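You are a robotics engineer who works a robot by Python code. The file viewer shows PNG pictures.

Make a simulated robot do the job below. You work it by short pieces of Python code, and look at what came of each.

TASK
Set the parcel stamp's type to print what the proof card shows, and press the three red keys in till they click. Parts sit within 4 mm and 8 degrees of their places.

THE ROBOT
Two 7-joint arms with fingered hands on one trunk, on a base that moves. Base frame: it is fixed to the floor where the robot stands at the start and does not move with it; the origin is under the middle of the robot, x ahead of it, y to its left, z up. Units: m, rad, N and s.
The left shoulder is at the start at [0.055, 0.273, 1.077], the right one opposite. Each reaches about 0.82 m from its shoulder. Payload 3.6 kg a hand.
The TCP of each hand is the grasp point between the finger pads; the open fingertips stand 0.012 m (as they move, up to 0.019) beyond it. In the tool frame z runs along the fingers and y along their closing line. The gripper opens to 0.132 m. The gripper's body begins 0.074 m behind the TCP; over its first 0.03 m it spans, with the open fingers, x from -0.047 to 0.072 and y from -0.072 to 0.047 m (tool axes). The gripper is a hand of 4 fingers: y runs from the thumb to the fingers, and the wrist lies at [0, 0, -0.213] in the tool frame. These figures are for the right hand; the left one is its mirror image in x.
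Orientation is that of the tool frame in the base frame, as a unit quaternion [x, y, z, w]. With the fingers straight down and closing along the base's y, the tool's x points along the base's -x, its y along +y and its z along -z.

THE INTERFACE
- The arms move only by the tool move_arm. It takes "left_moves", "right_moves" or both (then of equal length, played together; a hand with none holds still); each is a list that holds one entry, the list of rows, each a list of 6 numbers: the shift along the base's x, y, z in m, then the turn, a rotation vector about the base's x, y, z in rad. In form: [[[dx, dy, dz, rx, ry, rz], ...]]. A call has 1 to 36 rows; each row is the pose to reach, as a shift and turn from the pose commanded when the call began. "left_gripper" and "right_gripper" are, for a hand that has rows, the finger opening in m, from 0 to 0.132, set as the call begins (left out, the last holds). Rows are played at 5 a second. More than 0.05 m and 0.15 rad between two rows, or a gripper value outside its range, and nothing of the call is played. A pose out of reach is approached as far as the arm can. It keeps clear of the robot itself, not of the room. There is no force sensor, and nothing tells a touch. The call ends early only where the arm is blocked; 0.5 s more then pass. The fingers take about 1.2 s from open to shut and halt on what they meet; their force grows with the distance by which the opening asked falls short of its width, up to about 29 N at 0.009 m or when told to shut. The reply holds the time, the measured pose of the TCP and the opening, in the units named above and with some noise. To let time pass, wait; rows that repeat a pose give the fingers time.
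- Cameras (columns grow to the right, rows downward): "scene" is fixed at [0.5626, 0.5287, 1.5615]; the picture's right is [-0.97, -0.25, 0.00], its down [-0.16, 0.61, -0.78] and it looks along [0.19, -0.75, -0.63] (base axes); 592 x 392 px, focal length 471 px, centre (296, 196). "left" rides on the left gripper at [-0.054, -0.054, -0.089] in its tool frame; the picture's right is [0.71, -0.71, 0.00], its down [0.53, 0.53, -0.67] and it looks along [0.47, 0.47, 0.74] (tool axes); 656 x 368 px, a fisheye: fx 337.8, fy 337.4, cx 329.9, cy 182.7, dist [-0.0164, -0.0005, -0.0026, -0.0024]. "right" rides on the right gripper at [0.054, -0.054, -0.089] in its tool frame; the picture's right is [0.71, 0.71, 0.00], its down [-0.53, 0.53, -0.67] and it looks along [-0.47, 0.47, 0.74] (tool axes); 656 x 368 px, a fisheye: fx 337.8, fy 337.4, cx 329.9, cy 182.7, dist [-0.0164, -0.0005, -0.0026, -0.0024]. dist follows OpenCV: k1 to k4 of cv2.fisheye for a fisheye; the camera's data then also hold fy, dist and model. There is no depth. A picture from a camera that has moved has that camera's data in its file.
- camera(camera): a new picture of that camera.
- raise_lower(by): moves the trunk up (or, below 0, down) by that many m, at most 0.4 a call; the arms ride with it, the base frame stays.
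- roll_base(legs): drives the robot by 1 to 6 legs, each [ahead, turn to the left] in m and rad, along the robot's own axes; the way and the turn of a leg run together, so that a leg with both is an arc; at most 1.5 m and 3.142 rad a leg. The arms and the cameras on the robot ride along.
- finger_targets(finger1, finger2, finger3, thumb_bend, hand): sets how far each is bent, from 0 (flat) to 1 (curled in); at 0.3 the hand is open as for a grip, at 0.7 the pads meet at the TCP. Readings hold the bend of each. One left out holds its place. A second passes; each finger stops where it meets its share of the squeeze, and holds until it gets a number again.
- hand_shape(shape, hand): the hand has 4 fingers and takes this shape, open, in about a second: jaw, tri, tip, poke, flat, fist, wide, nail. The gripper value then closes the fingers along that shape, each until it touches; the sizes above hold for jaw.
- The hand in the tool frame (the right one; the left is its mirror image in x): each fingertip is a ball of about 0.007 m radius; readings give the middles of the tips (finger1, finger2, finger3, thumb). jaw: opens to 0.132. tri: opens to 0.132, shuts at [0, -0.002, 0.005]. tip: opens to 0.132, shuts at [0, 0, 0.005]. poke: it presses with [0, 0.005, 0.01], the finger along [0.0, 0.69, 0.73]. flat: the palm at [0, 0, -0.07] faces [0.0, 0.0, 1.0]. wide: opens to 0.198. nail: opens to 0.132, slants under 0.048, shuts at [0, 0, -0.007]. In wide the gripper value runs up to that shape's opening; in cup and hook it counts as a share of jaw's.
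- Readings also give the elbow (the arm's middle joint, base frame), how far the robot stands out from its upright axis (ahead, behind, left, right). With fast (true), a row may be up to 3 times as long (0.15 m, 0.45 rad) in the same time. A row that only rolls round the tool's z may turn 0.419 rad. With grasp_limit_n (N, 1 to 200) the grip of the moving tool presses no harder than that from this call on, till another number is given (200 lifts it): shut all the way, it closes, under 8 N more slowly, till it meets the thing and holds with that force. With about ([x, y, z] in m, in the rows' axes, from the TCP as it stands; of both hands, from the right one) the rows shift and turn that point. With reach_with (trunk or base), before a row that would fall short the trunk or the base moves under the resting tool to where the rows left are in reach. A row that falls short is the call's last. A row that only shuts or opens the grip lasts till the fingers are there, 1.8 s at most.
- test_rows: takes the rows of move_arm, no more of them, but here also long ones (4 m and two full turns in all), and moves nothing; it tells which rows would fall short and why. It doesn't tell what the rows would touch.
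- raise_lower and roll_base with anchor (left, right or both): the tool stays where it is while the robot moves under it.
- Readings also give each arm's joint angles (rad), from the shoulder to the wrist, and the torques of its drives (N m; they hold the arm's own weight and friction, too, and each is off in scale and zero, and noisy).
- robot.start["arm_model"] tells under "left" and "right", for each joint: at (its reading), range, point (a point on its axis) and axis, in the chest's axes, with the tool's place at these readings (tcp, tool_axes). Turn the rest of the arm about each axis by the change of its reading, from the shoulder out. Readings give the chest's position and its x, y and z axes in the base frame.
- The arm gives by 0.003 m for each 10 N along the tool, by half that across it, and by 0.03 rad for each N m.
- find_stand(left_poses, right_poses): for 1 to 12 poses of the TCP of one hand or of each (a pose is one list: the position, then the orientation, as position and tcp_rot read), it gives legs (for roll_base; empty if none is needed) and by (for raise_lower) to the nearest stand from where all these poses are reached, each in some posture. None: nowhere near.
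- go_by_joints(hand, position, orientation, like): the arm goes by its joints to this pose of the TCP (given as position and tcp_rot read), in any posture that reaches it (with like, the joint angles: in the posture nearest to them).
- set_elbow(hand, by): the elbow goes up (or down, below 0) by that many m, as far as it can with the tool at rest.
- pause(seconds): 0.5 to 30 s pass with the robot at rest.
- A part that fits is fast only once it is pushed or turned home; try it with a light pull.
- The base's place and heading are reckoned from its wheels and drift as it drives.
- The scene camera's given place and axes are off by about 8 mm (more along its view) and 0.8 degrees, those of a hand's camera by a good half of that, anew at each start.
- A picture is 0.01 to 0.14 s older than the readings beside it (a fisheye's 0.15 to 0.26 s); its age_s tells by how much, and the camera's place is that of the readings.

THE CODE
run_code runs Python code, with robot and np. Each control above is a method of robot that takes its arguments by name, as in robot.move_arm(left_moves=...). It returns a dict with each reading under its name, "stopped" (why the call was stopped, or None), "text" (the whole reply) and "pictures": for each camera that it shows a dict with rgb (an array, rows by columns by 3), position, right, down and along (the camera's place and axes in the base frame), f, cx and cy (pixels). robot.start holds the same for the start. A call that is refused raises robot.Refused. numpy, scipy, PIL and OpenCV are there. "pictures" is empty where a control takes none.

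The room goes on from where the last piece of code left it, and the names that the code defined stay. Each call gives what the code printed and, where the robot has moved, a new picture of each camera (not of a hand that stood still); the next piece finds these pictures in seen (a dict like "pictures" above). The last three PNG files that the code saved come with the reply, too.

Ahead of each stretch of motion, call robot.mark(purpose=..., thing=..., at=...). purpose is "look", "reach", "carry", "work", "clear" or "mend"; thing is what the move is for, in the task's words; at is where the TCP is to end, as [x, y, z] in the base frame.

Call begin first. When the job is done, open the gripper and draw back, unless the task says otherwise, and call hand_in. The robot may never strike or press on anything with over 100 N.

Request:
begin()

```text
The code runs in /workdir/runs/start0.
t: 0.0
left_position: [0.4825, 0.1292, 1.1865]
left_tcp_rot: [0.0, 1.0, 0.0, -0.001]
left_finger_gap: 0.1318
left_shape: jaw
left_bend: [0.3, 0.3, 0.3, 0.3]
left_fingertips: [[-0.0739, -0.0001, 0.0046], [-0.0004, 0.0732, 0.0049], [0.0721, 0.0003, 0.0046], [0.0002, -0.0728, 0.0054]]
left_joint angles: [2.227, 0.71, -1.335, 1.0, -1.073, 2.011, -0.675]
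left_joint torques: [14.53, 5.08, 4.21, -1.95, -0.02, -0.2, -0.2]
left_elbow: [0.3027, 0.3111, 1.2639]
right_position: [0.4879, -0.2771, 1.1839]
right_tcp_rot: [0.0, 1.0, 0.001, -0.001]
right_finger_gap: 0.1319
right_shape: jaw
right_bend: [0.3, 0.3, 0.3, 0.3]
right_fingertips: [[0.0718, -0.0002, 0.0051], [0.0, 0.0717, 0.0058], [-0.0726, -0.0003, 0.0047], [0.0008, -0.0732, 0.0043]]
right_joint angles: [2.222, 1.04, -1.489, 1.124, 2.077, -2.011, -0.932]
right_joint torques: [14.08, 0.84, 2.93, -2.87, 0.05, -0.18, 0.09]
right_elbow: [0.2675, -0.4078, 1.2661]
trunk travel left (down, up): [-0.325, 0.351]
robot x, y, heading: [0.0032, -0.0023, 0.002]
stands out: [0.568, 0.25, 0.378, 0.479]
chest position: [0.017, -0.0009, 1.0483]
chest axes: [[0.9969, 0.0, -0.0789], [0.0, 1.0, 0.0], [0.0789, 0.0, 0.9969]]
at 0 s; pictures: scene, right, left
```

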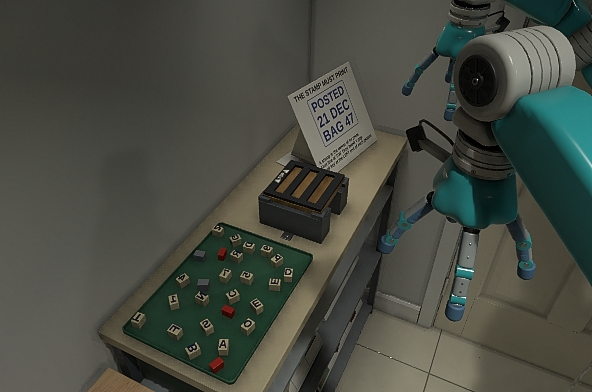

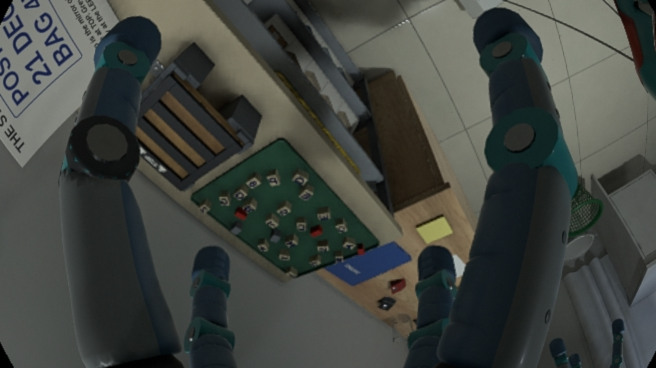

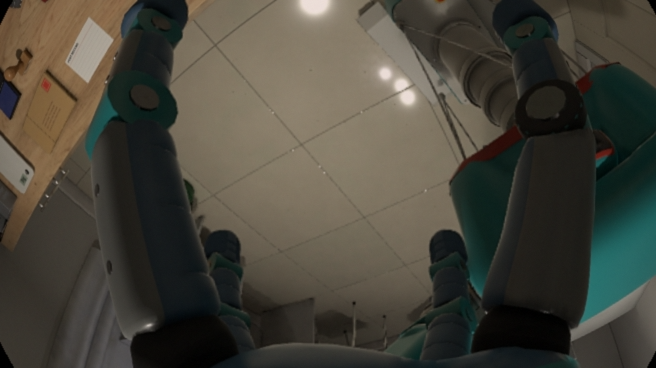

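```python
from PIL import Image
import cv2
print(robot.start.keys())
print(robot.start['text'][:3000])
for k,v in robot.start['pictures'].items():
    print(k,{a:(b if a!='rgb' else b.shape) for a,b in v.items()})
def crop(img,box,s,name):
    x0,y0,x1,y1=box
    Image.fromarray(img[y0:y1,x0:x1]).resize(((x1-x0)*s,(y1-y0)*s),Image.BICUBIC).save(name)
P=robot.start['pictures']
crop(P['scene']['rgb'],(240,50,400,260),6,'a.png')
crop(P['scene']['rgb'],(110,210,330,392),6,'b.png')
crop(P['right']['rgb'],(0,0,400,300),4,'c.png')
```

```text
dict_keys(['stopped', 'text', 't', 'left_position', 'left_tcp_rot', 'left_finger_gap', 'left_shape', 'left_bend', 'left_fingertips', 'left_joint angles', 'left_joint torques', 'left_elbow', 'right_position', 'right_tcp_rot', 'right_finger_gap', 'right_shape', 'right_bend', 'right_fingertips', 'right_joint angles', 'right_joint torques', 'right_elbow', 'trunk travel left (down, up)', 'robot x, y, heading', 'stands out', 'chest position', 'chest axes', 'pictures', 'arm_model'])
t: 0.0
left_position: [0.4825, 0.1292, 1.1865]
left_tcp_rot: [0.0, 1.0, 0.0, -0.001]
left_finger_gap: 0.1318
left_shape: jaw
left_bend: [0.3, 0.3, 0.3, 0.3]
left_fingertips: [[-0.0739, -0.0001, 0.0046], [-0.0004, 0.0732, 0.0049], [0.0721, 0.0003, 0.0046], [0.0002, -0.0728, 0.0054]]
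left_joint angles: [2.227, 0.71, -1.335, 1.0, -1.073, 2.011, -0.675]
left_joint torques: [14.53, 5.08, 4.21, -1.95, -0.02, -0.2, -0.2]
left_elbow: [0.3027, 0.3111, 1.2639]
right_position: [0.4879, -0.2771, 1.1839]
right_tcp_rot: [0.0, 1.0, 0.001, -0.001]
right_finger_gap: 0.1319
right_shape: jaw
right_bend: [0.3, 0.3, 0.3, 0.3]
right_fingertips: [[0.0718, -0.0002, 0.0051], [0.0, 0.0717, 0.0058], [-0.0726, -0.0003, 0.0047], [0.0008, -0.0732, 0.0043]]
right_joint angles: [2.222, 1.04, -1.489, 1.124, 2.077, -2.011, -0.932]
right_joint torques: [14.08, 0.84, 2.93, -2.87, 0.05, -0.18, 0.09]
right_elbow: [0.2675, -0.4078, 1.2661]
trunk travel left (down, up): [-0.325, 0.351]
robot x, y, heading: [0.0032, -0.0023, 0.002]
stands out: [0.568, 0.25, 0.378, 0.479]
chest position: [0.017, -0.0009, 1.0483]
chest axes: [[0.9969, 0.0, -0.0789], [0.0, 1.0, 0.0], [0.0789, 0.0, 0.9969]]
scene {'position': array([0.5626, 0.5287, 1.5615]), 'right': array([-0.9683, -0.2498,  0.    ]), 'down': array([-0.1566,  0.6073, -0.7789]), 'along': array([ 0.1945, -0.7542, -0.6271]), 'f': 471.1, 'cx': 296.0, 'cy': 196.0, 'age_s': 0.077, 'rgb': (392, 592, 3)}
right {'position': array([ 0.434 , -0.3293,  1.2728]), 'right': array([-7.076e-01,  7.066e-01,  6.000e-04]), 'down': array([0.5259, 0.5263, 0.6682]), 'along': array([ 0.4718,  0.4731, -0.7441]), 'f': 337.8, 'cx': 329.9, 'cy': 182.7, 'fy': 337.4, 'dist': array([-0.0164, -0.0005, -0.0026, -0.0024]), 'model': 'fisheye', 'age_s': 0.199, 'rgb': (368, 656, 3)}
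left {'position': array([0.5361, 0.0747, 1.2763]), 'right': array([-0.7069, -0.7073,  0.0009]), 'down': array([-0.5255,  0.5261,  0.6687]), 'along': array([-0.4734,  0.4723, -0.7436]), 'f': 337.8, 'cx': 329.9, 'cy': 182.7, 'fy': 337.4, 'dist': array([-0.0164, -0.0005, -0.0026, -0.0024]), 'model': 'fisheye', 'age_s': 0.198, 'rgb': (368, 656, 3)}
at 0 s; pictures: a.png, b.png, c.png
```

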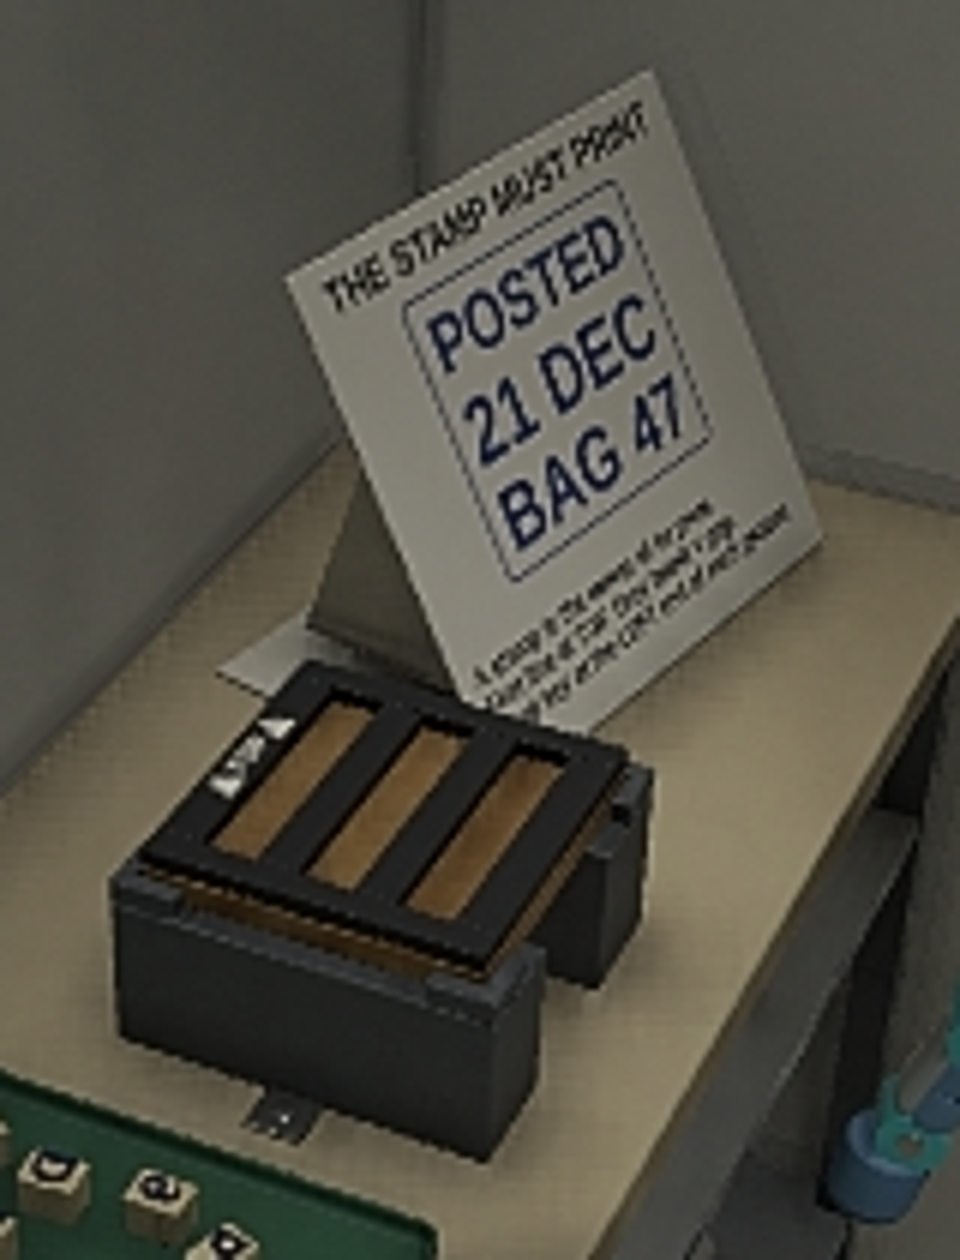

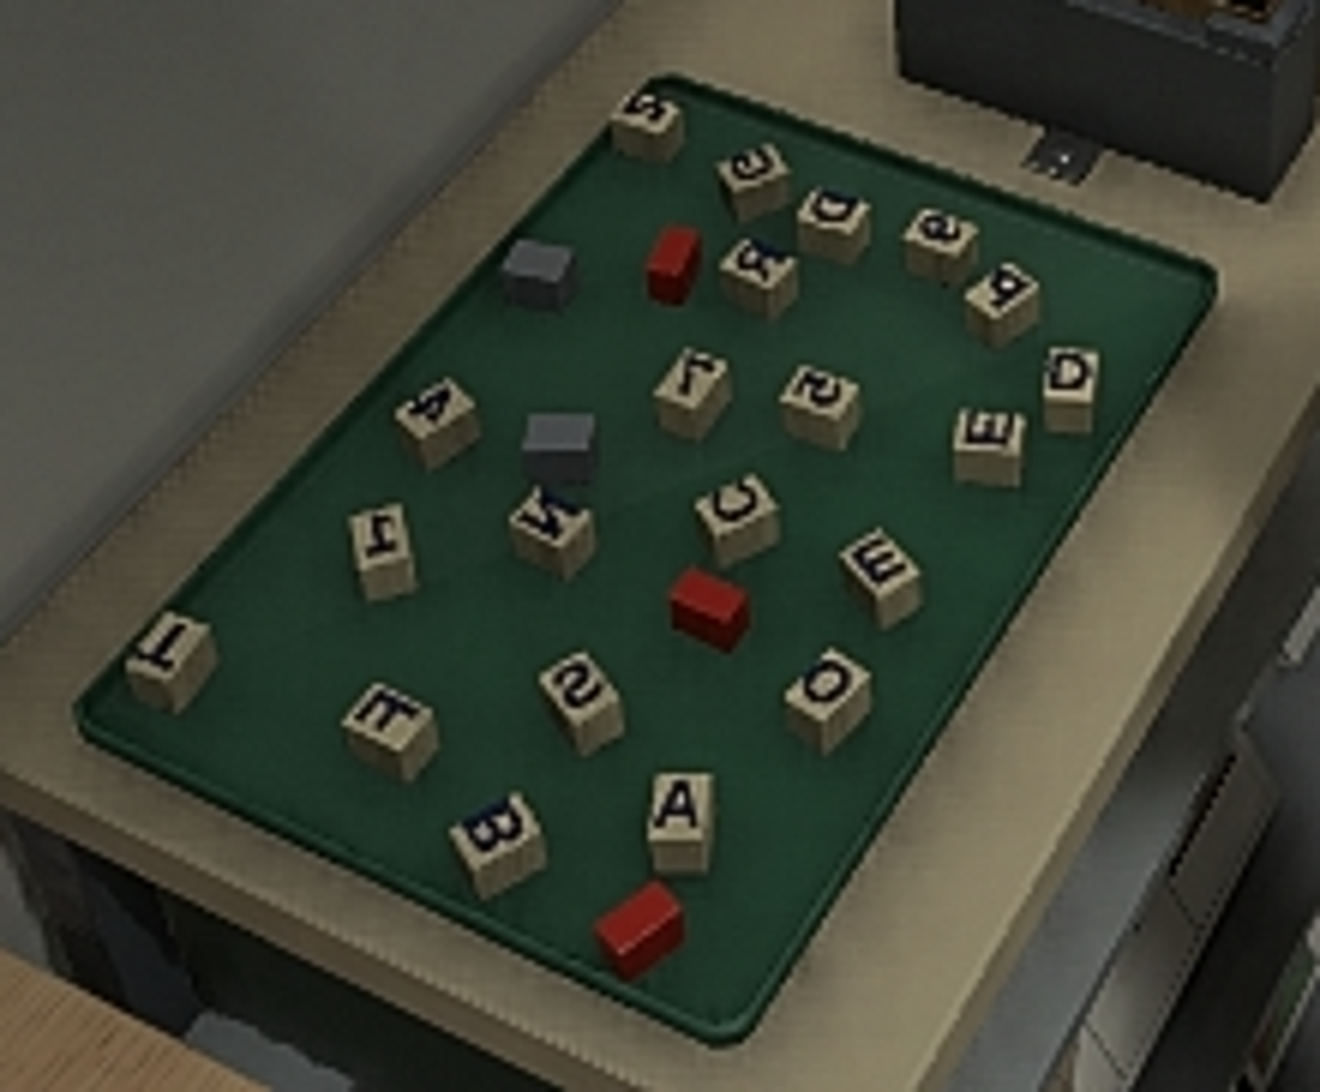

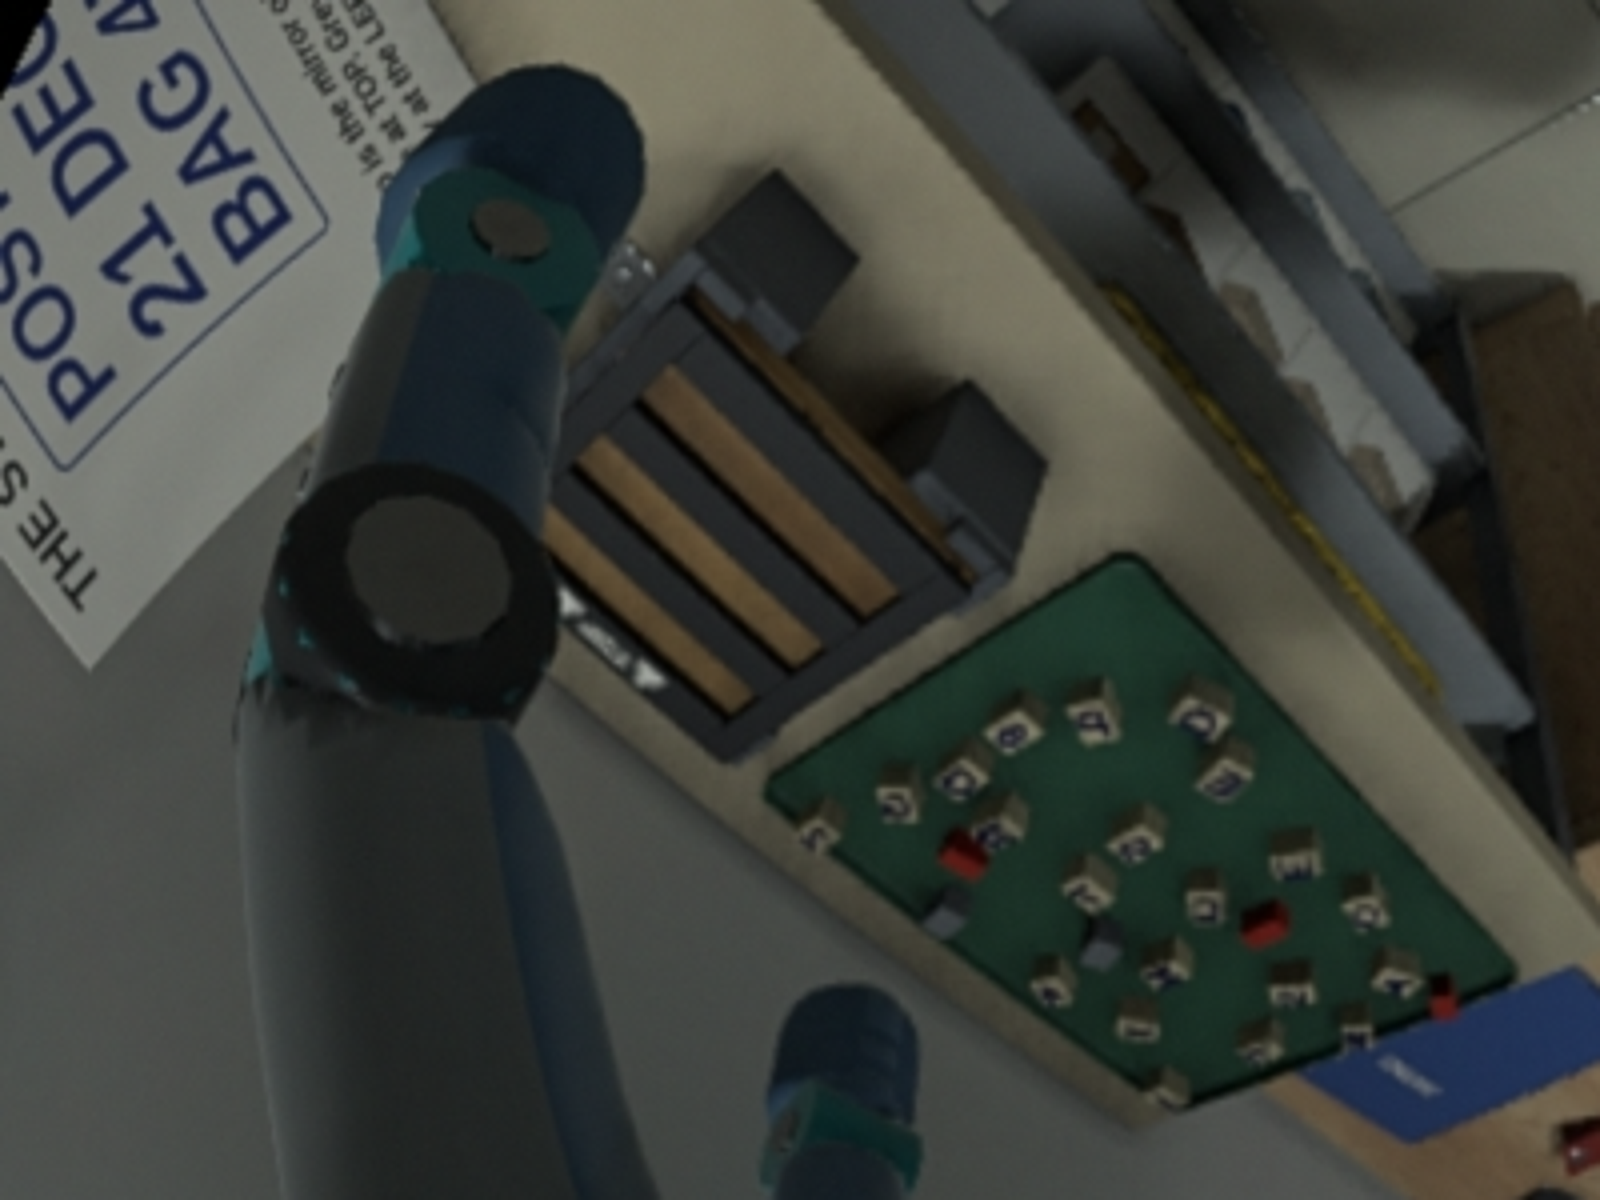

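```python
from scipy.spatial.transform import Rotation as Rot
from scipy.optimize import least_squares
def snap(cam,n=1):
    ims=[];p=None
    for i in range(n):
        r=robot.camera(camera=cam); p=dict(r['pictures'][cam]); ims.append(p['rgb'].astype(np.float32))
    p['avg']=np.mean(ims,0); p['rgb']=np.clip(p['avg']+0.5,0,255).astype(np.uint8); p['r']=r
    return p
def Rc(p):
    R=np.array([p['right'],p['down'],p['along']],float).T
    U,S,Vt=np.linalg.svd(R); return U@Vt
def ray(p,uv):
    uv=np.atleast_2d(np.array(uv,float))
    if p.get('model')=='fisheye':
        x=(uv[:,0]-p['cx'])/p['f']; y=(uv[:,1]-p['cy'])/p['fy']; td=np.hypot(x,y); k=p['dist']
        th=td.copy()
        for i in range(20):
            t2=th*th; th=td/(1+k[0]*t2+k[1]*t2**2+k[2]*t2**3+k[3]*t2**4)
        s=np.sin(th)/np.maximum(td,1e-9)
        d=np.stack([x*s,y*s,np.cos(th)],1)
    else:
        d=np.stack([(uv[:,0]-p['cx'])/p['f'],(uv[:,1]-p['cy'])/p['f'],np.ones(len(uv))],1)
        d/=np.linalg.norm(d,axis=1,keepdims=True)
    return d@Rc(p).T
def proj(p,X):
    X=np.atleast_2d(np.array(X,float)); c=(X-p['position'])@Rc(p)
    if p.get('model')=='fisheye':
        r=np.hypot(c[:,0],c[:,1]); th=np.arctan2(r,c[:,2]); k=p['dist']; t2=th*th
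        td=th*(1+k[0]*t2+k[1]*t2**2+k[2]*t2**3+k[3]*t2**4); s=td/np.maximum(r,1e-12)
        return np.stack([p['cx']+p['f']*c[:,0]*s,p['cy']+p['fy']*c[:,1]*s],1)
    return np.stack([p['cx']+p['f']*c[:,0]/c[:,2],p['cy']+p['f']*c[:,1]/c[:,2]],1)
def onz(p,uv,z):
    d=ray(p,uv); t=(z-p['position'][2])/d[:,2]; return p['position']+d*t[:,None]
def tri(obs):
    A=np.zeros((3,3));b=np.zeros(3)
    for p,uv in obs:
        d=ray(p,uv)[0]; M=np.eye(3)-np.outer(d,d); A+=M; b+=M@p['position']
    X=np.linalg.solve(A,b)
    return X,[np.round(proj(p,X)[0]-uv,1) for p,uv in obs]
S0=snap('scene',12); R0=snap('right',8)
crop(S0['rgb'],(300,120,385,180),14,'a.png')
np.set_printoptions(precision=4,suppress=True,linewidth=160)
def a2(u,v): return (240+u/6-.5,50+v/6-.5)
def b2(u,v): return (110+u/6-.5,210+v/6-.5)
def c2(u,v): return (u/4-.5,v/4-.5)
for n,s,r in [('tray near-right',b2(1215,268),c2(1127,550)),('tray far-right',b2(660,75),c2(765,785)),('tray near-left',b2(735,1040),c2(1515,975)),('tray far-left',b2(75,715),c2(1180,1108)),
  ('stand foot',a2(487,1160),c2(1047,465)),('groove3 left near',a2(455,922),c2(902,597)),('groove1 left far',a2(205,845),c2(725,722)),('groove3 right near',a2(572,757),c2(672,363)),('card top',a2(285,278),c2(90,670)),
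  ('red mid',b2(710,595),c2(1265,928)),('E',b2(990,430),c2(1225,782)),('4',b2(435,403),c2(1052,992))]:
    print(n,*tri([(S0,s),(R0,r)]))
print(robot.start['arm_model'])
```

```text
tray near-right [ 0.7056 -0.1701  0.8251] [array([0.7, 0.6]), array([-1. ,  0.7])]
tray far-right [ 0.9366 -0.2146  0.8272] [array([0.5, 0.7]), array([-0.8,  0.6])]
tray near-left [0.7686 0.153  0.827 ] [array([0.5, 0.4]), array([-0.4,  0.3])]
tray far-left [0.9964 0.1082 0.8326] [array([1.2, 1.4]), array([-1. ,  0.9])]
stand foot [ 0.6981 -0.2169  0.8185] [array([-0.1, -0.1]), array([ 0.1, -0.1])]
groove3 left near [ 0.7199 -0.2441  0.9092] [array([-0.6, -0.6]), array([ 1.1, -0.8])]
groove1 left far [ 0.82   -0.2644  0.9098] [array([-0.5, -0.7]), array([ 0.9, -0.8])]
groove3 right near [ 0.698  -0.3558  0.9075] [array([-0.5, -0.6]), array([ 1.1, -0.8])]
card top [ 0.8461 -0.48    1.0343] [array([-0.3, -1. ]), array([ 1.3, -1.1])]
red mid [0.8251 0.0204 0.8381] [array([0.7, 0.7]), array([-0.7,  0.6])]
E [ 0.7594 -0.0645  0.8414] [array([0.2, 0.2]), array([-0.2,  0.2])]
4 [ 0.9405 -0.0266  0.8441] [array([0.4, 0.5]), array([-0.4,  0.4])]
{'left': {'at': [2.22687, 0.70965, -1.33518, 1.0006, -1.0732, 2.01097, -0.67562], 'range': [[-1.15192, 2.96706], [-0.40143, 2.56563], [-2.56563, 2.56563], [0.03491, 2.51327], [-2.86234, 2.86234], [-2.00713, 2.00713], [-3.00197, 3.00197]], 'point': [[0.0188, 0.2146, 0.0014], [0.0347, 0.2731, 0.0324], [0.1027, 0.2932, 0.0935], [0.2661, 0.3117, 0.2401], [0.3302, 0.2673, 0.2972], [0.4341, 0.1291, 0.3892], [0.4384, 0.1291, 0.3344]], 'axis': [[0.0003, -0.9553, -0.2955], [-0.6107, -0.2342, 0.7564], [-0.7262, -0.2152, -0.6529], [0.6675, 0.0064, -0.7446], [-0.5304, 0.7058, -0.4695], [0.7778, 0.6255, 0.0616], [-0.079, 0.0001, 0.9969]], 'slides': [False, False, False, False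, False, False, False], 'tcp': [0.4509, 0.1291, 0.177], 'tool_axes': [[-0.9969, -0.0001, -0.079], [-0.0001, 1.0, -0.0001], [0.079, -0.0001, -0.9969]]}, 'right': {'at': [2.22233, 1.03969, -1.48911, 1.12434, 2.07677, -2.01114, -0.93183], 'range': [[-1.15192, 2.96706], [-0.40143, 2.56563], [-2.56563, 2.56563], [0.03491, 2.51327], [-2.86234, 2.86234], [-2.00713, 2.00713], [-3.00197, 3.00197]], 'point': [[0.0188, -0.2146, 0.0014], [0.0348, -0.2731, 0.0323], [0.0897, -0.3209, 0.0911], [0.232, -0.4081, 0.235], [0.3049, -0.3824, 0.293], [0.4401, -0.2768, 0.3874], [0.4444, -0.2768, 0.3326]], 'axis': [[-0.0003, -0.9553, 0.2955], [0.6072, -0.235, -0.759], [0.5867, -0.5116, 0.6277], [-0.6489, 0.1667, 0.7424], [0.6903, 0.5394, 0.4822], [0.5944, -0.8028, 0.0471], [0.0789, 0.0, -0.9969]], 'slides': [False, False, False, False, False, False, False], 'tcp': [0.4569, -0.2768, 0.1752], 'tool_axes': [[-0.9969, 0.0001, -0.0789], [0.0001, 1.0, 0.0], [0.0789, 0.0, -0.9969]]}}
at 0 s; pictures: a.png
```

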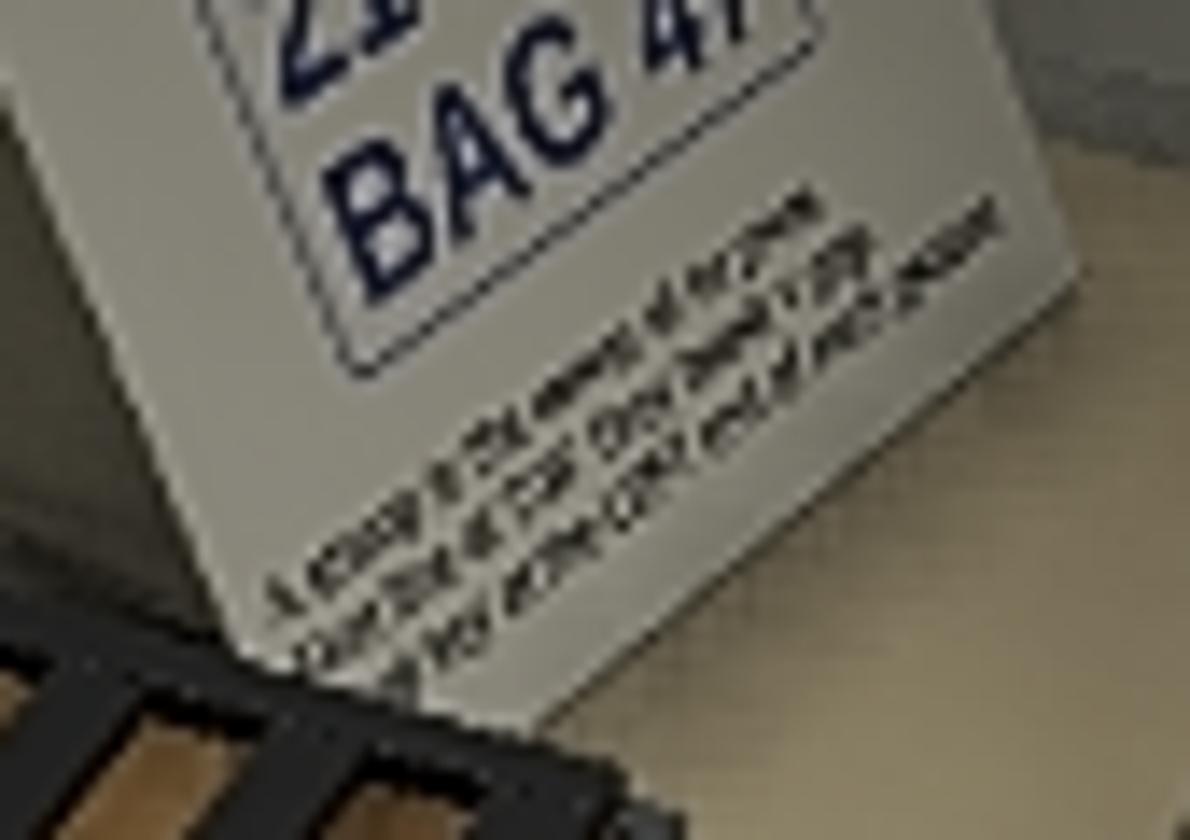

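```python
def rect(p,c,ang,w,h,z,res,key='avg',interp=cv2.INTER_CUBIC):
    # top view: up = direction ang (rad) in base xy, right = up turned by -90 deg
    up=np.array([np.cos(ang),np.sin(ang)]); rt=np.array([up[1],-up[0]])
    W=int(round(w/res));H=int(round(h/res))
    jj,ii=np.meshgrid(np.arange(W),np.arange(H))
    XY=np.array(c)[:2]+((jj-W/2)*res)[...,None]*rt+((H/2-ii)*res)[...,None]*up
    X=np.concatenate([XY,np.full((H,W,1),z)],2).reshape(-1,3)
    uv=proj(p,X).reshape(H,W,2).astype(np.float32)
    im=p[key] if key in p else p['rgb']
    out=cv2.remap(im.astype(np.float32),uv[...,0],uv[...,1],interp)
    f=lambda u,v:np.array(c)[:2]+(u-W/2)*res*rt+(H/2-v)*res*up
    return out,f
def sv(im,name,g=1.0,gam=1.0):
    Image.fromarray(np.clip(255*(np.clip(im*g,0,255)/255)**gam,0,255).astype(np.uint8)).save(name)
ang=np.radians(-11)
im,fT=rect(S0,(0.85,-0.03),ang,0.38,0.28,0.843,0.00025); sv(im,'a.png',1.5)
im,fS=rect(S0,(0.76,-0.31),ang,0.2,0.2,0.909,0.0002); sv(im,'b.png',1.8,0.8)
im,fS=rect(R0,(0.76,-0.31),ang,0.2,0.2,0.909,0.0002); sv(im,'c.png',1.8,0.8)
```

```text
at 0 s; pictures: a.png, b.png, c.png
```

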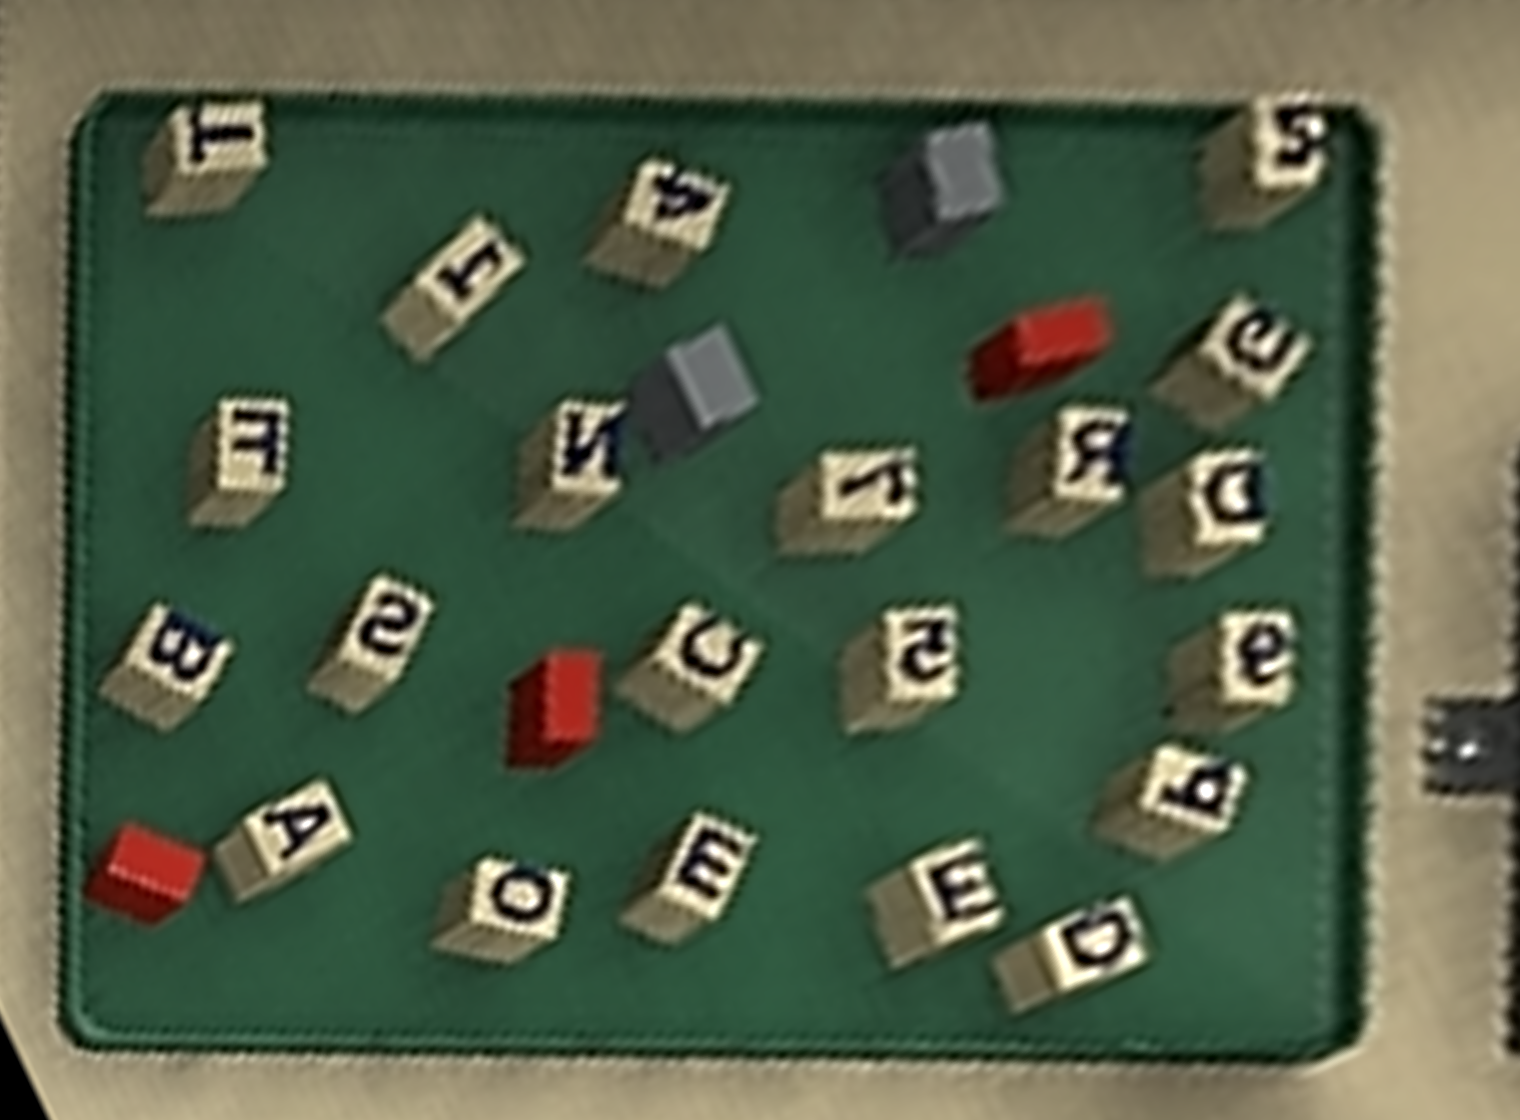

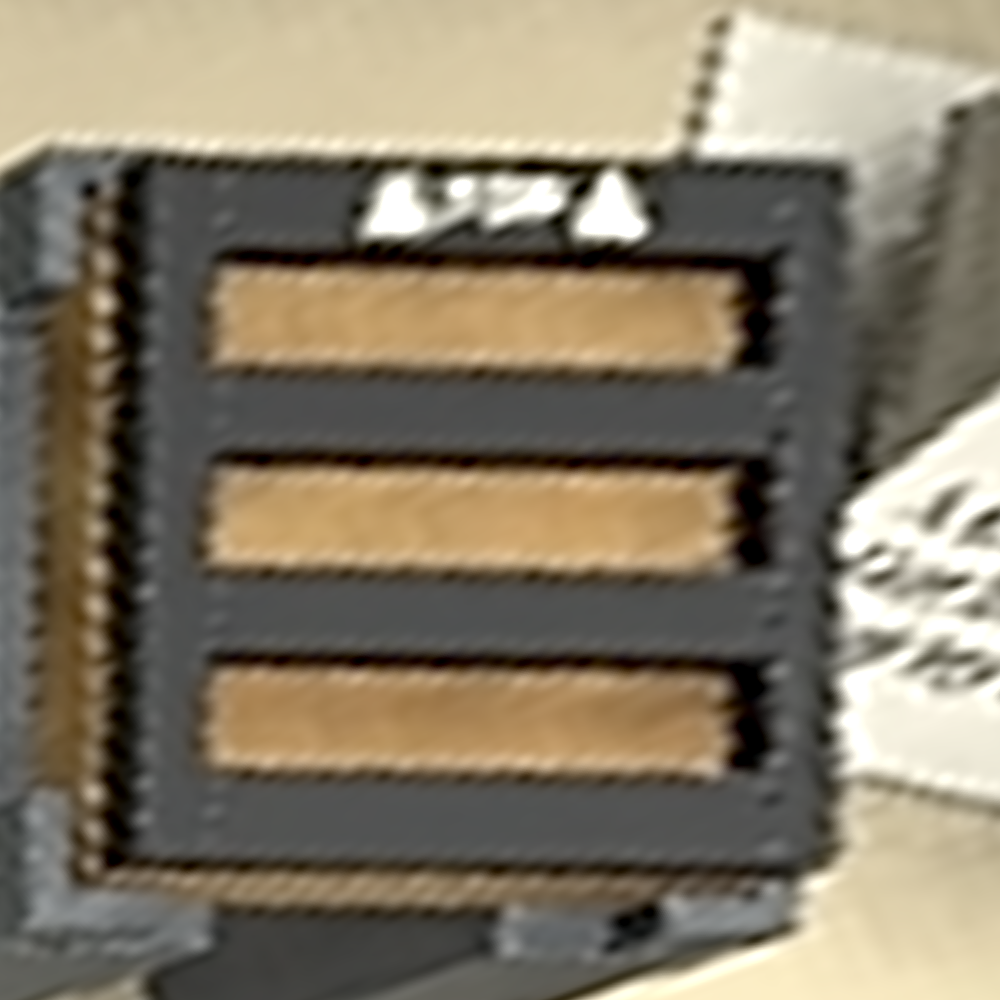

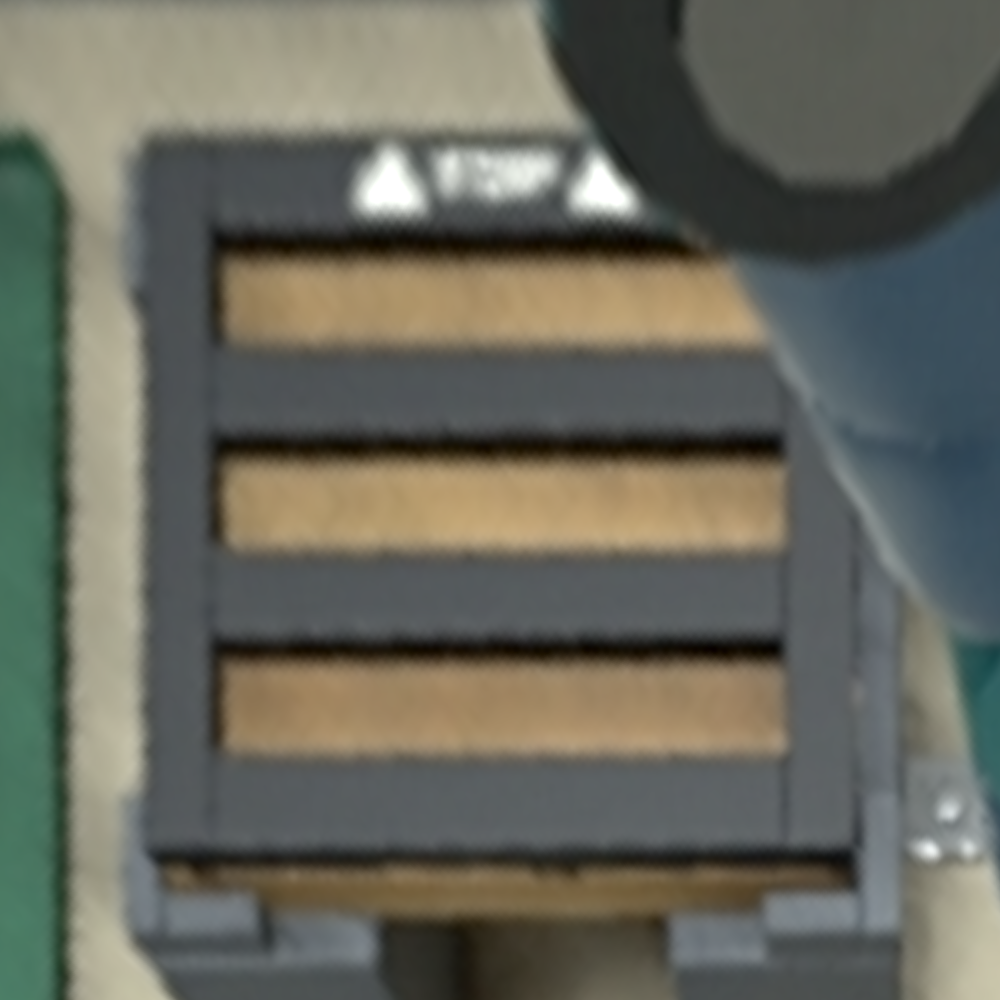

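```python
import time
L0=snap('left',6)
def up(p,s,name,g=1.0,gam=1.0,box=None):
    im=p['avg'] if 'avg' in p else p['rgb'].astype(np.float32)
    if box: im=im[box[1]:box[3],box[0]:box[2]]
    sv(cv2.resize(im,None,fx=s,fy=s,interpolation=cv2.INTER_CUBIC),name,g,gam)
up(L0,2.4,'a.png',1.3,0.8); up(R0,2.4,'b.png',1.3,0.8); up(S0,2.6,'c.png',1.3,0.8)
```

```text
at 0 s; pictures: a.png, b.png, c.png
```

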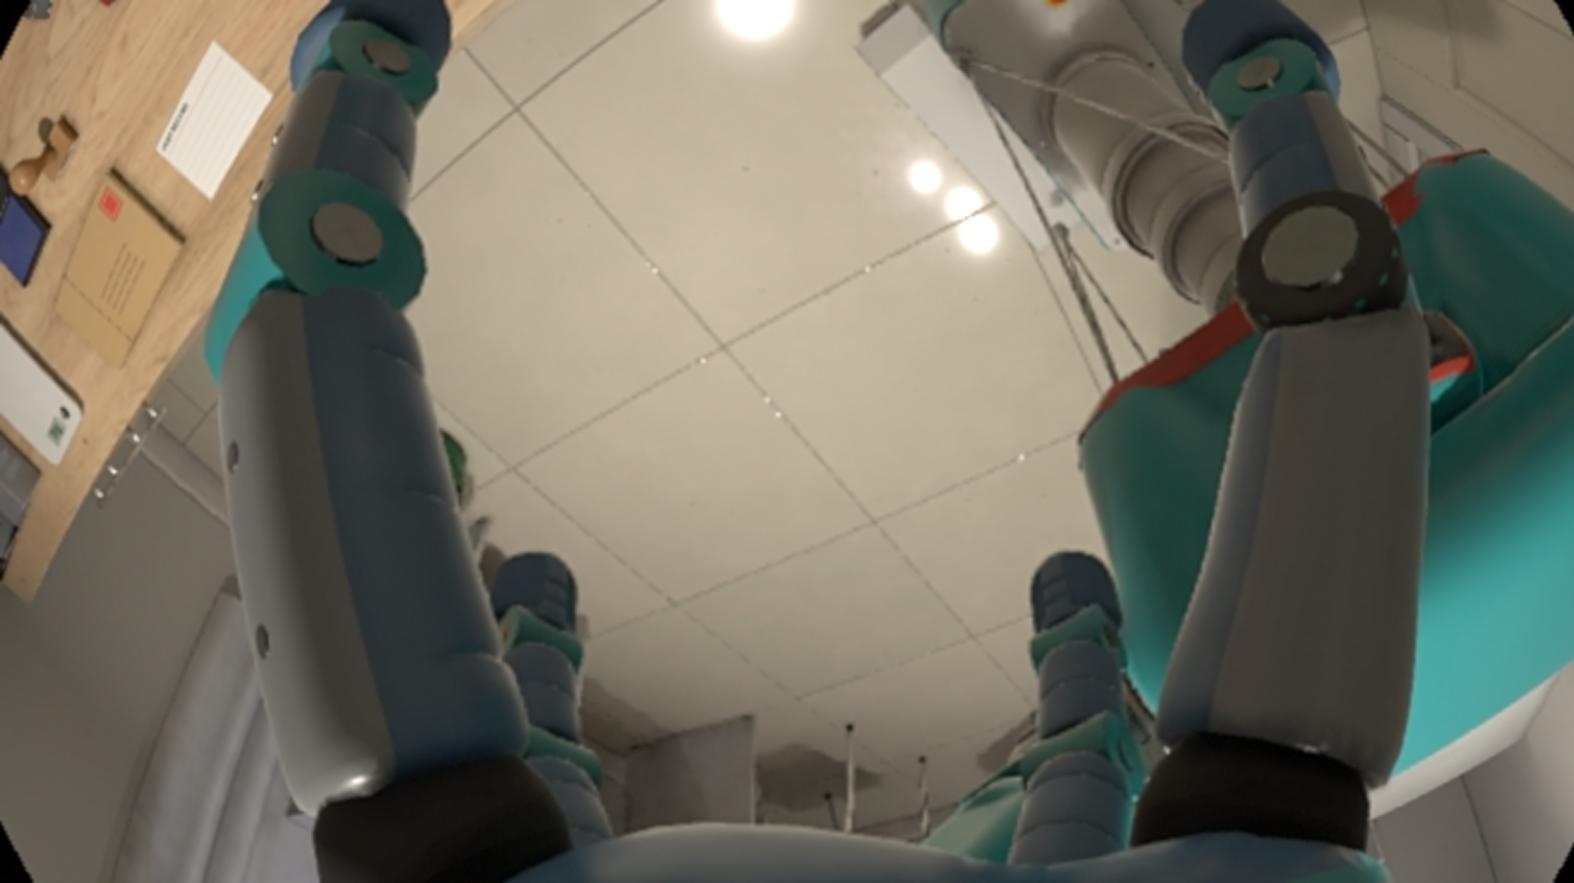

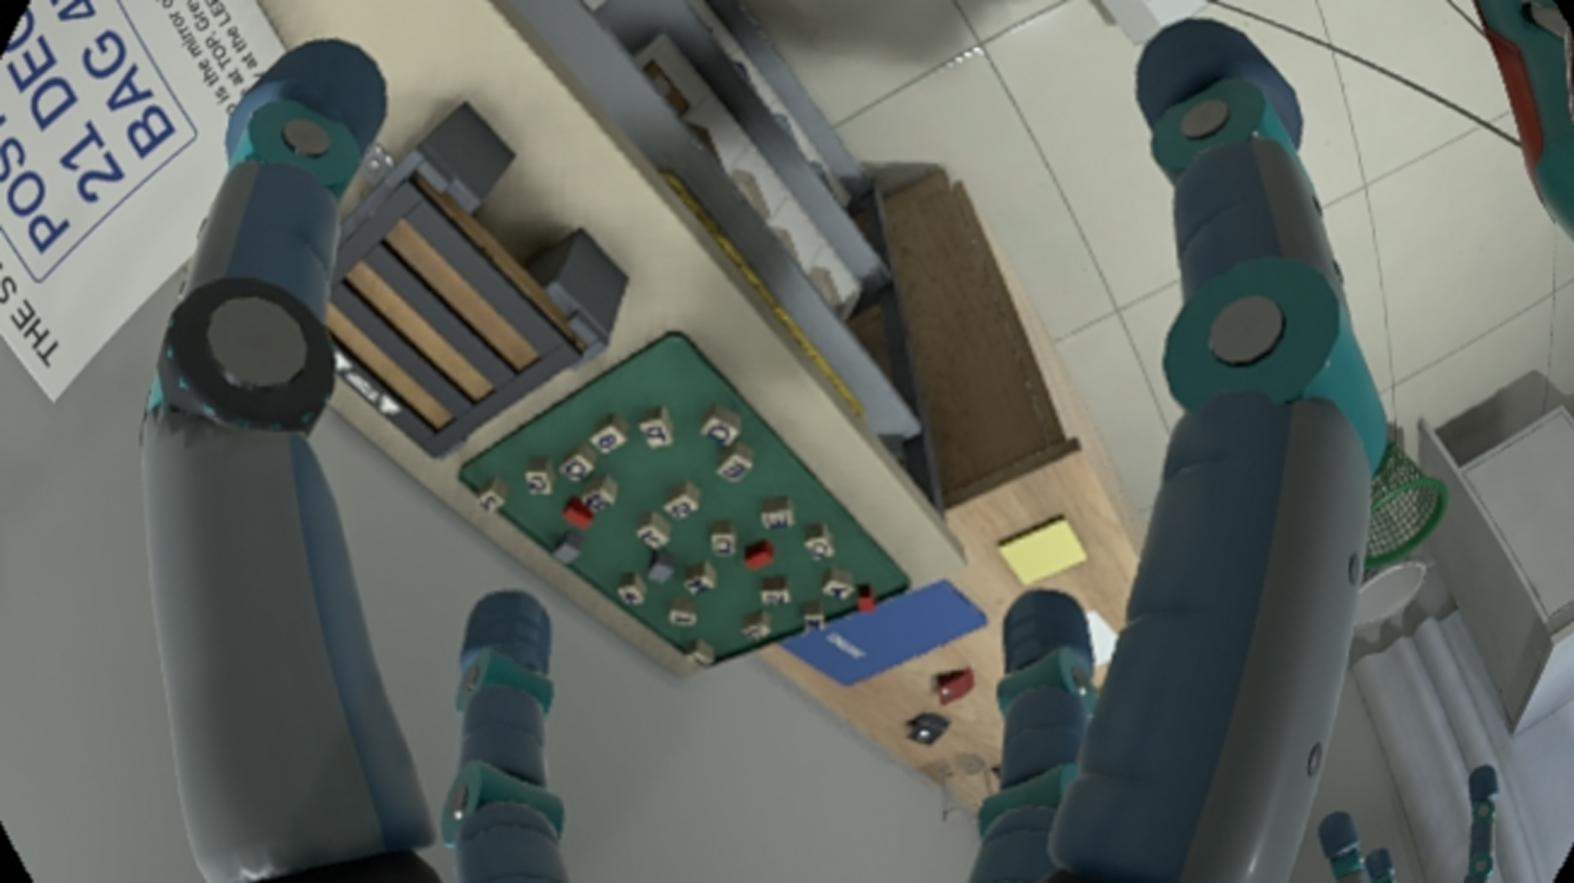

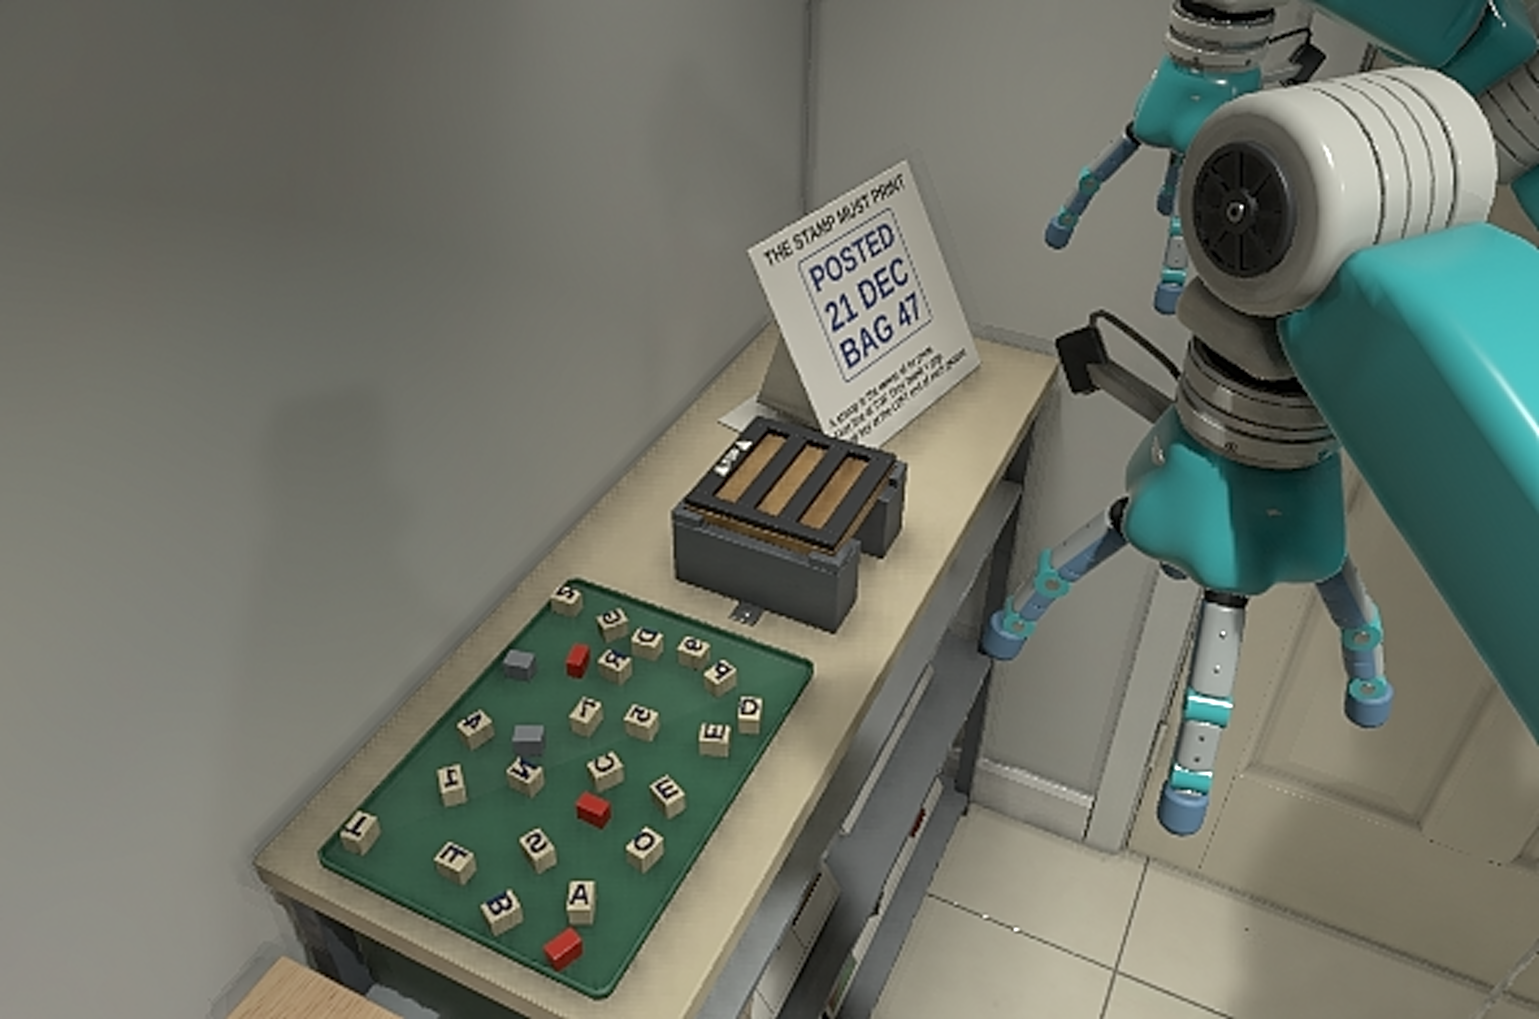

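```python
def s26(u,v): return ((u+.5)/2.6-.5,(v+.5)/2.6-.5)
def r24(u,v): return ((u+.5)/2.4-.5,(v+.5)/2.4-.5)
A0=np.radians(-11.2)
U=np.array([np.cos(A0),np.sin(A0),0]);V=np.array([-np.sin(A0),np.cos(A0),0]);Z=np.array([0,0,1.])
M=np.array([U,V,Z])
def T(X): return np.array(X)@M.T
def B(x): return np.array(x)@M
for n,s in [('table far-left',(254,862)),('far edge',(520,580)),('far edge',(770,325)),('near-right',(1060,355)),('near edge',(700,1000)),('near edge',(900,640)),('card br',(980,363)),('card bottom',(880,447)),('card back foot',(758,400)),('sheet',(718,420))]:
    print(n,T(onz(S0,s26(*s),0.82)))
print('table far-left',T(tri([(S0,s26(254,862)),(R0,r24(680,678))])[0]))
print('card tl',T(tri([(S0,s26(748,249)),(R0,r24(54,402))])[0]))
print('card frame bl',T(tri([(S0,s26(845,381)),(R0,r24(197,135))])[0]))
print('card frame tl',T(tri([(S0,s26(797,260)),(R0,r24(39,283))])[0]))
print('card tr',T(onz(S0,s26(906,159),1.034)))
print('side wall floor',T(onz(S0,[s26(975,805),s26(1090,845),s26(1500,950)],0)))
print('wall corner', [T(onz(S0,s26(808,100),z)) for z in (0.9,1.0,1.1)],[T(onz(S0,s26(805,200),z)) for z in (0.85,0.9,1.0)])
for z in (0.72,0.75,0.78):
    print('desk',z,T(onz(R0,[r24(1078,442),r24(945,510),r24(1140,560)],z)),T(onz(L0,[r24(30,600),r24(200,335),r24(500,10)],z)),T(onz(S0,s26(283,958),z)))
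print('desk foot',T(onz(R0,[r24(945,168),r24(878,190),r24(868,195)],0)))
print('base', onz(L0,[r24(858,48),r24(1040,250),r24(905,5)],0.15),onz(R0,[r24(1135,42),r24(1090,0)],0.15))
print('base', onz(L0,[r24(858,48),r24(1040,250),r24(905,5)],0.3),onz(R0,[r24(1135,42),r24(1090,0)],0.3))
def Rtool(yaw):
    # tool y along heading yaw (table axes, 0 = +u), z down
    y=np.cos(yaw)*U+np.sin(yaw)*V; z=-Z; return np.array([np.cross(y,z),y,z]).T
def pose(tp,yaw): return list(B(tp))+list(Rot.from_matrix(Rtool(yaw)).as_quat())
for h in ('left','right'):
    ps=[pose((0.946,0.27,0.84),0),pose((0.946,0.0,0.84),0),pose((0.76,0.285,0.84),0),pose((0.845,-0.21,0.925),0),pose((0.765,-0.21,0.925),0),pose((0.946,0.27,0.96),0),pose((0.845,-0.21,0.98),0)]
    print(h,robot.find_stand(**{h+'_poses':ps})['text'])
```

```text
table far-left [[1.0065 0.3166 0.82  ]]
far edge [[ 1.0082 -0.0142  0.82  ]]
far edge [[ 1.0007 -0.5187  0.82  ]]
near-right [[ 0.6719 -0.6018  0.82  ]]
near edge [[0.6709 0.2714 0.82  ]]
near edge [[ 0.672  -0.0911  0.82  ]]
card br [[ 0.7491 -0.5456  0.82  ]]
card bottom [[ 0.7913 -0.3451  0.82  ]]
card back foot [[ 0.943  -0.3688  0.82  ]]
sheet [[ 0.9646 -0.3161  0.82  ]]
table far-left [1.0055 0.3172 0.8218]
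card tl [ 0.9217 -0.3059  1.0355]
card frame bl [ 0.8345 -0.3453  0.8903]
card frame tl [ 0.8939 -0.3566  1.0056]
card tr [[ 0.8614 -0.5641  1.034 ]]
side wall floor [[ 0.682  -0.5961  0.    ]
 [ 0.5011 -0.6003  0.    ]
 [-0.0624 -0.6761  0.    ]]
wall corner [array([[ 1.173 , -1.0066,  0.9   ]]), array([[ 1.0636, -0.7595,  1.    ]]), array([[ 0.9542, -0.5124,  1.1   ]])] [array([[ 1.0795, -0.7918,  0.85  ]]), array([[ 1.0352, -0.6921,  0.9   ]]), array([[ 0.9466, -0.4925,  1.    ]])]
desk 0.72 [[0.539  0.3299 0.72  ]
 [0.6906 0.3401 0.72  ]
 [0.5357 0.554  0.72  ]] [[0.5805 1.9507 0.72  ]
 [0.5462 0.8735 0.72  ]
 [0.5423 0.4007 0.72  ]] [[0.9999 0.3297 0.72  ]]
desk 0.75 [[0.5364 0.2991 0.75  ]
 [0.6797 0.3087 0.75  ]
 [0.5332 0.511  0.75  ]] [[0.5767 1.855  0.75  ]
 [0.5443 0.8359 0.75  ]
 [0.5406 0.3887 0.75  ]] [[0.9803 0.3403 0.75  ]]
desk 0.78 [[0.5337 0.2682 0.78  ]
 [0.6688 0.2773 0.78  ]
 [0.5307 0.468  0.78  ]] [[0.573  1.7594 0.78  ]
 [0.5424 0.7984 0.78  ]
 [0.5389 0.3766 0.78  ]] [[0.9607 0.3509 0.78  ]]
desk foot [[0.5672 0.3425 0.    ]
 [0.6858 0.3182 0.    ]
 [0.7052 0.3172 0.    ]]
base [[ 0.2709  0.21    0.15  ]
 [-0.1729  0.2169  0.15  ]
 [ 0.2737  0.1188  0.15  ]] [[0.25   0.188  0.15  ]
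 [0.2676 0.0939 0.15  ]]
base [[ 0.3062  0.192   0.3   ]
 [-0.0784  0.198   0.3   ]
 [ 0.3087  0.1129  0.3   ]] [[0.2746 0.1189 0.3   ]
 [0.2898 0.0374 0.3   ]]
left legs: [[0.0, -0.244], [0.3092, 0.0], [0.0, -0.803]]
by: 0.0
right legs: [[0.3, 0.0], [0.0, 1.047]]
by: 0.0
at 0 s; pictures: scene
```

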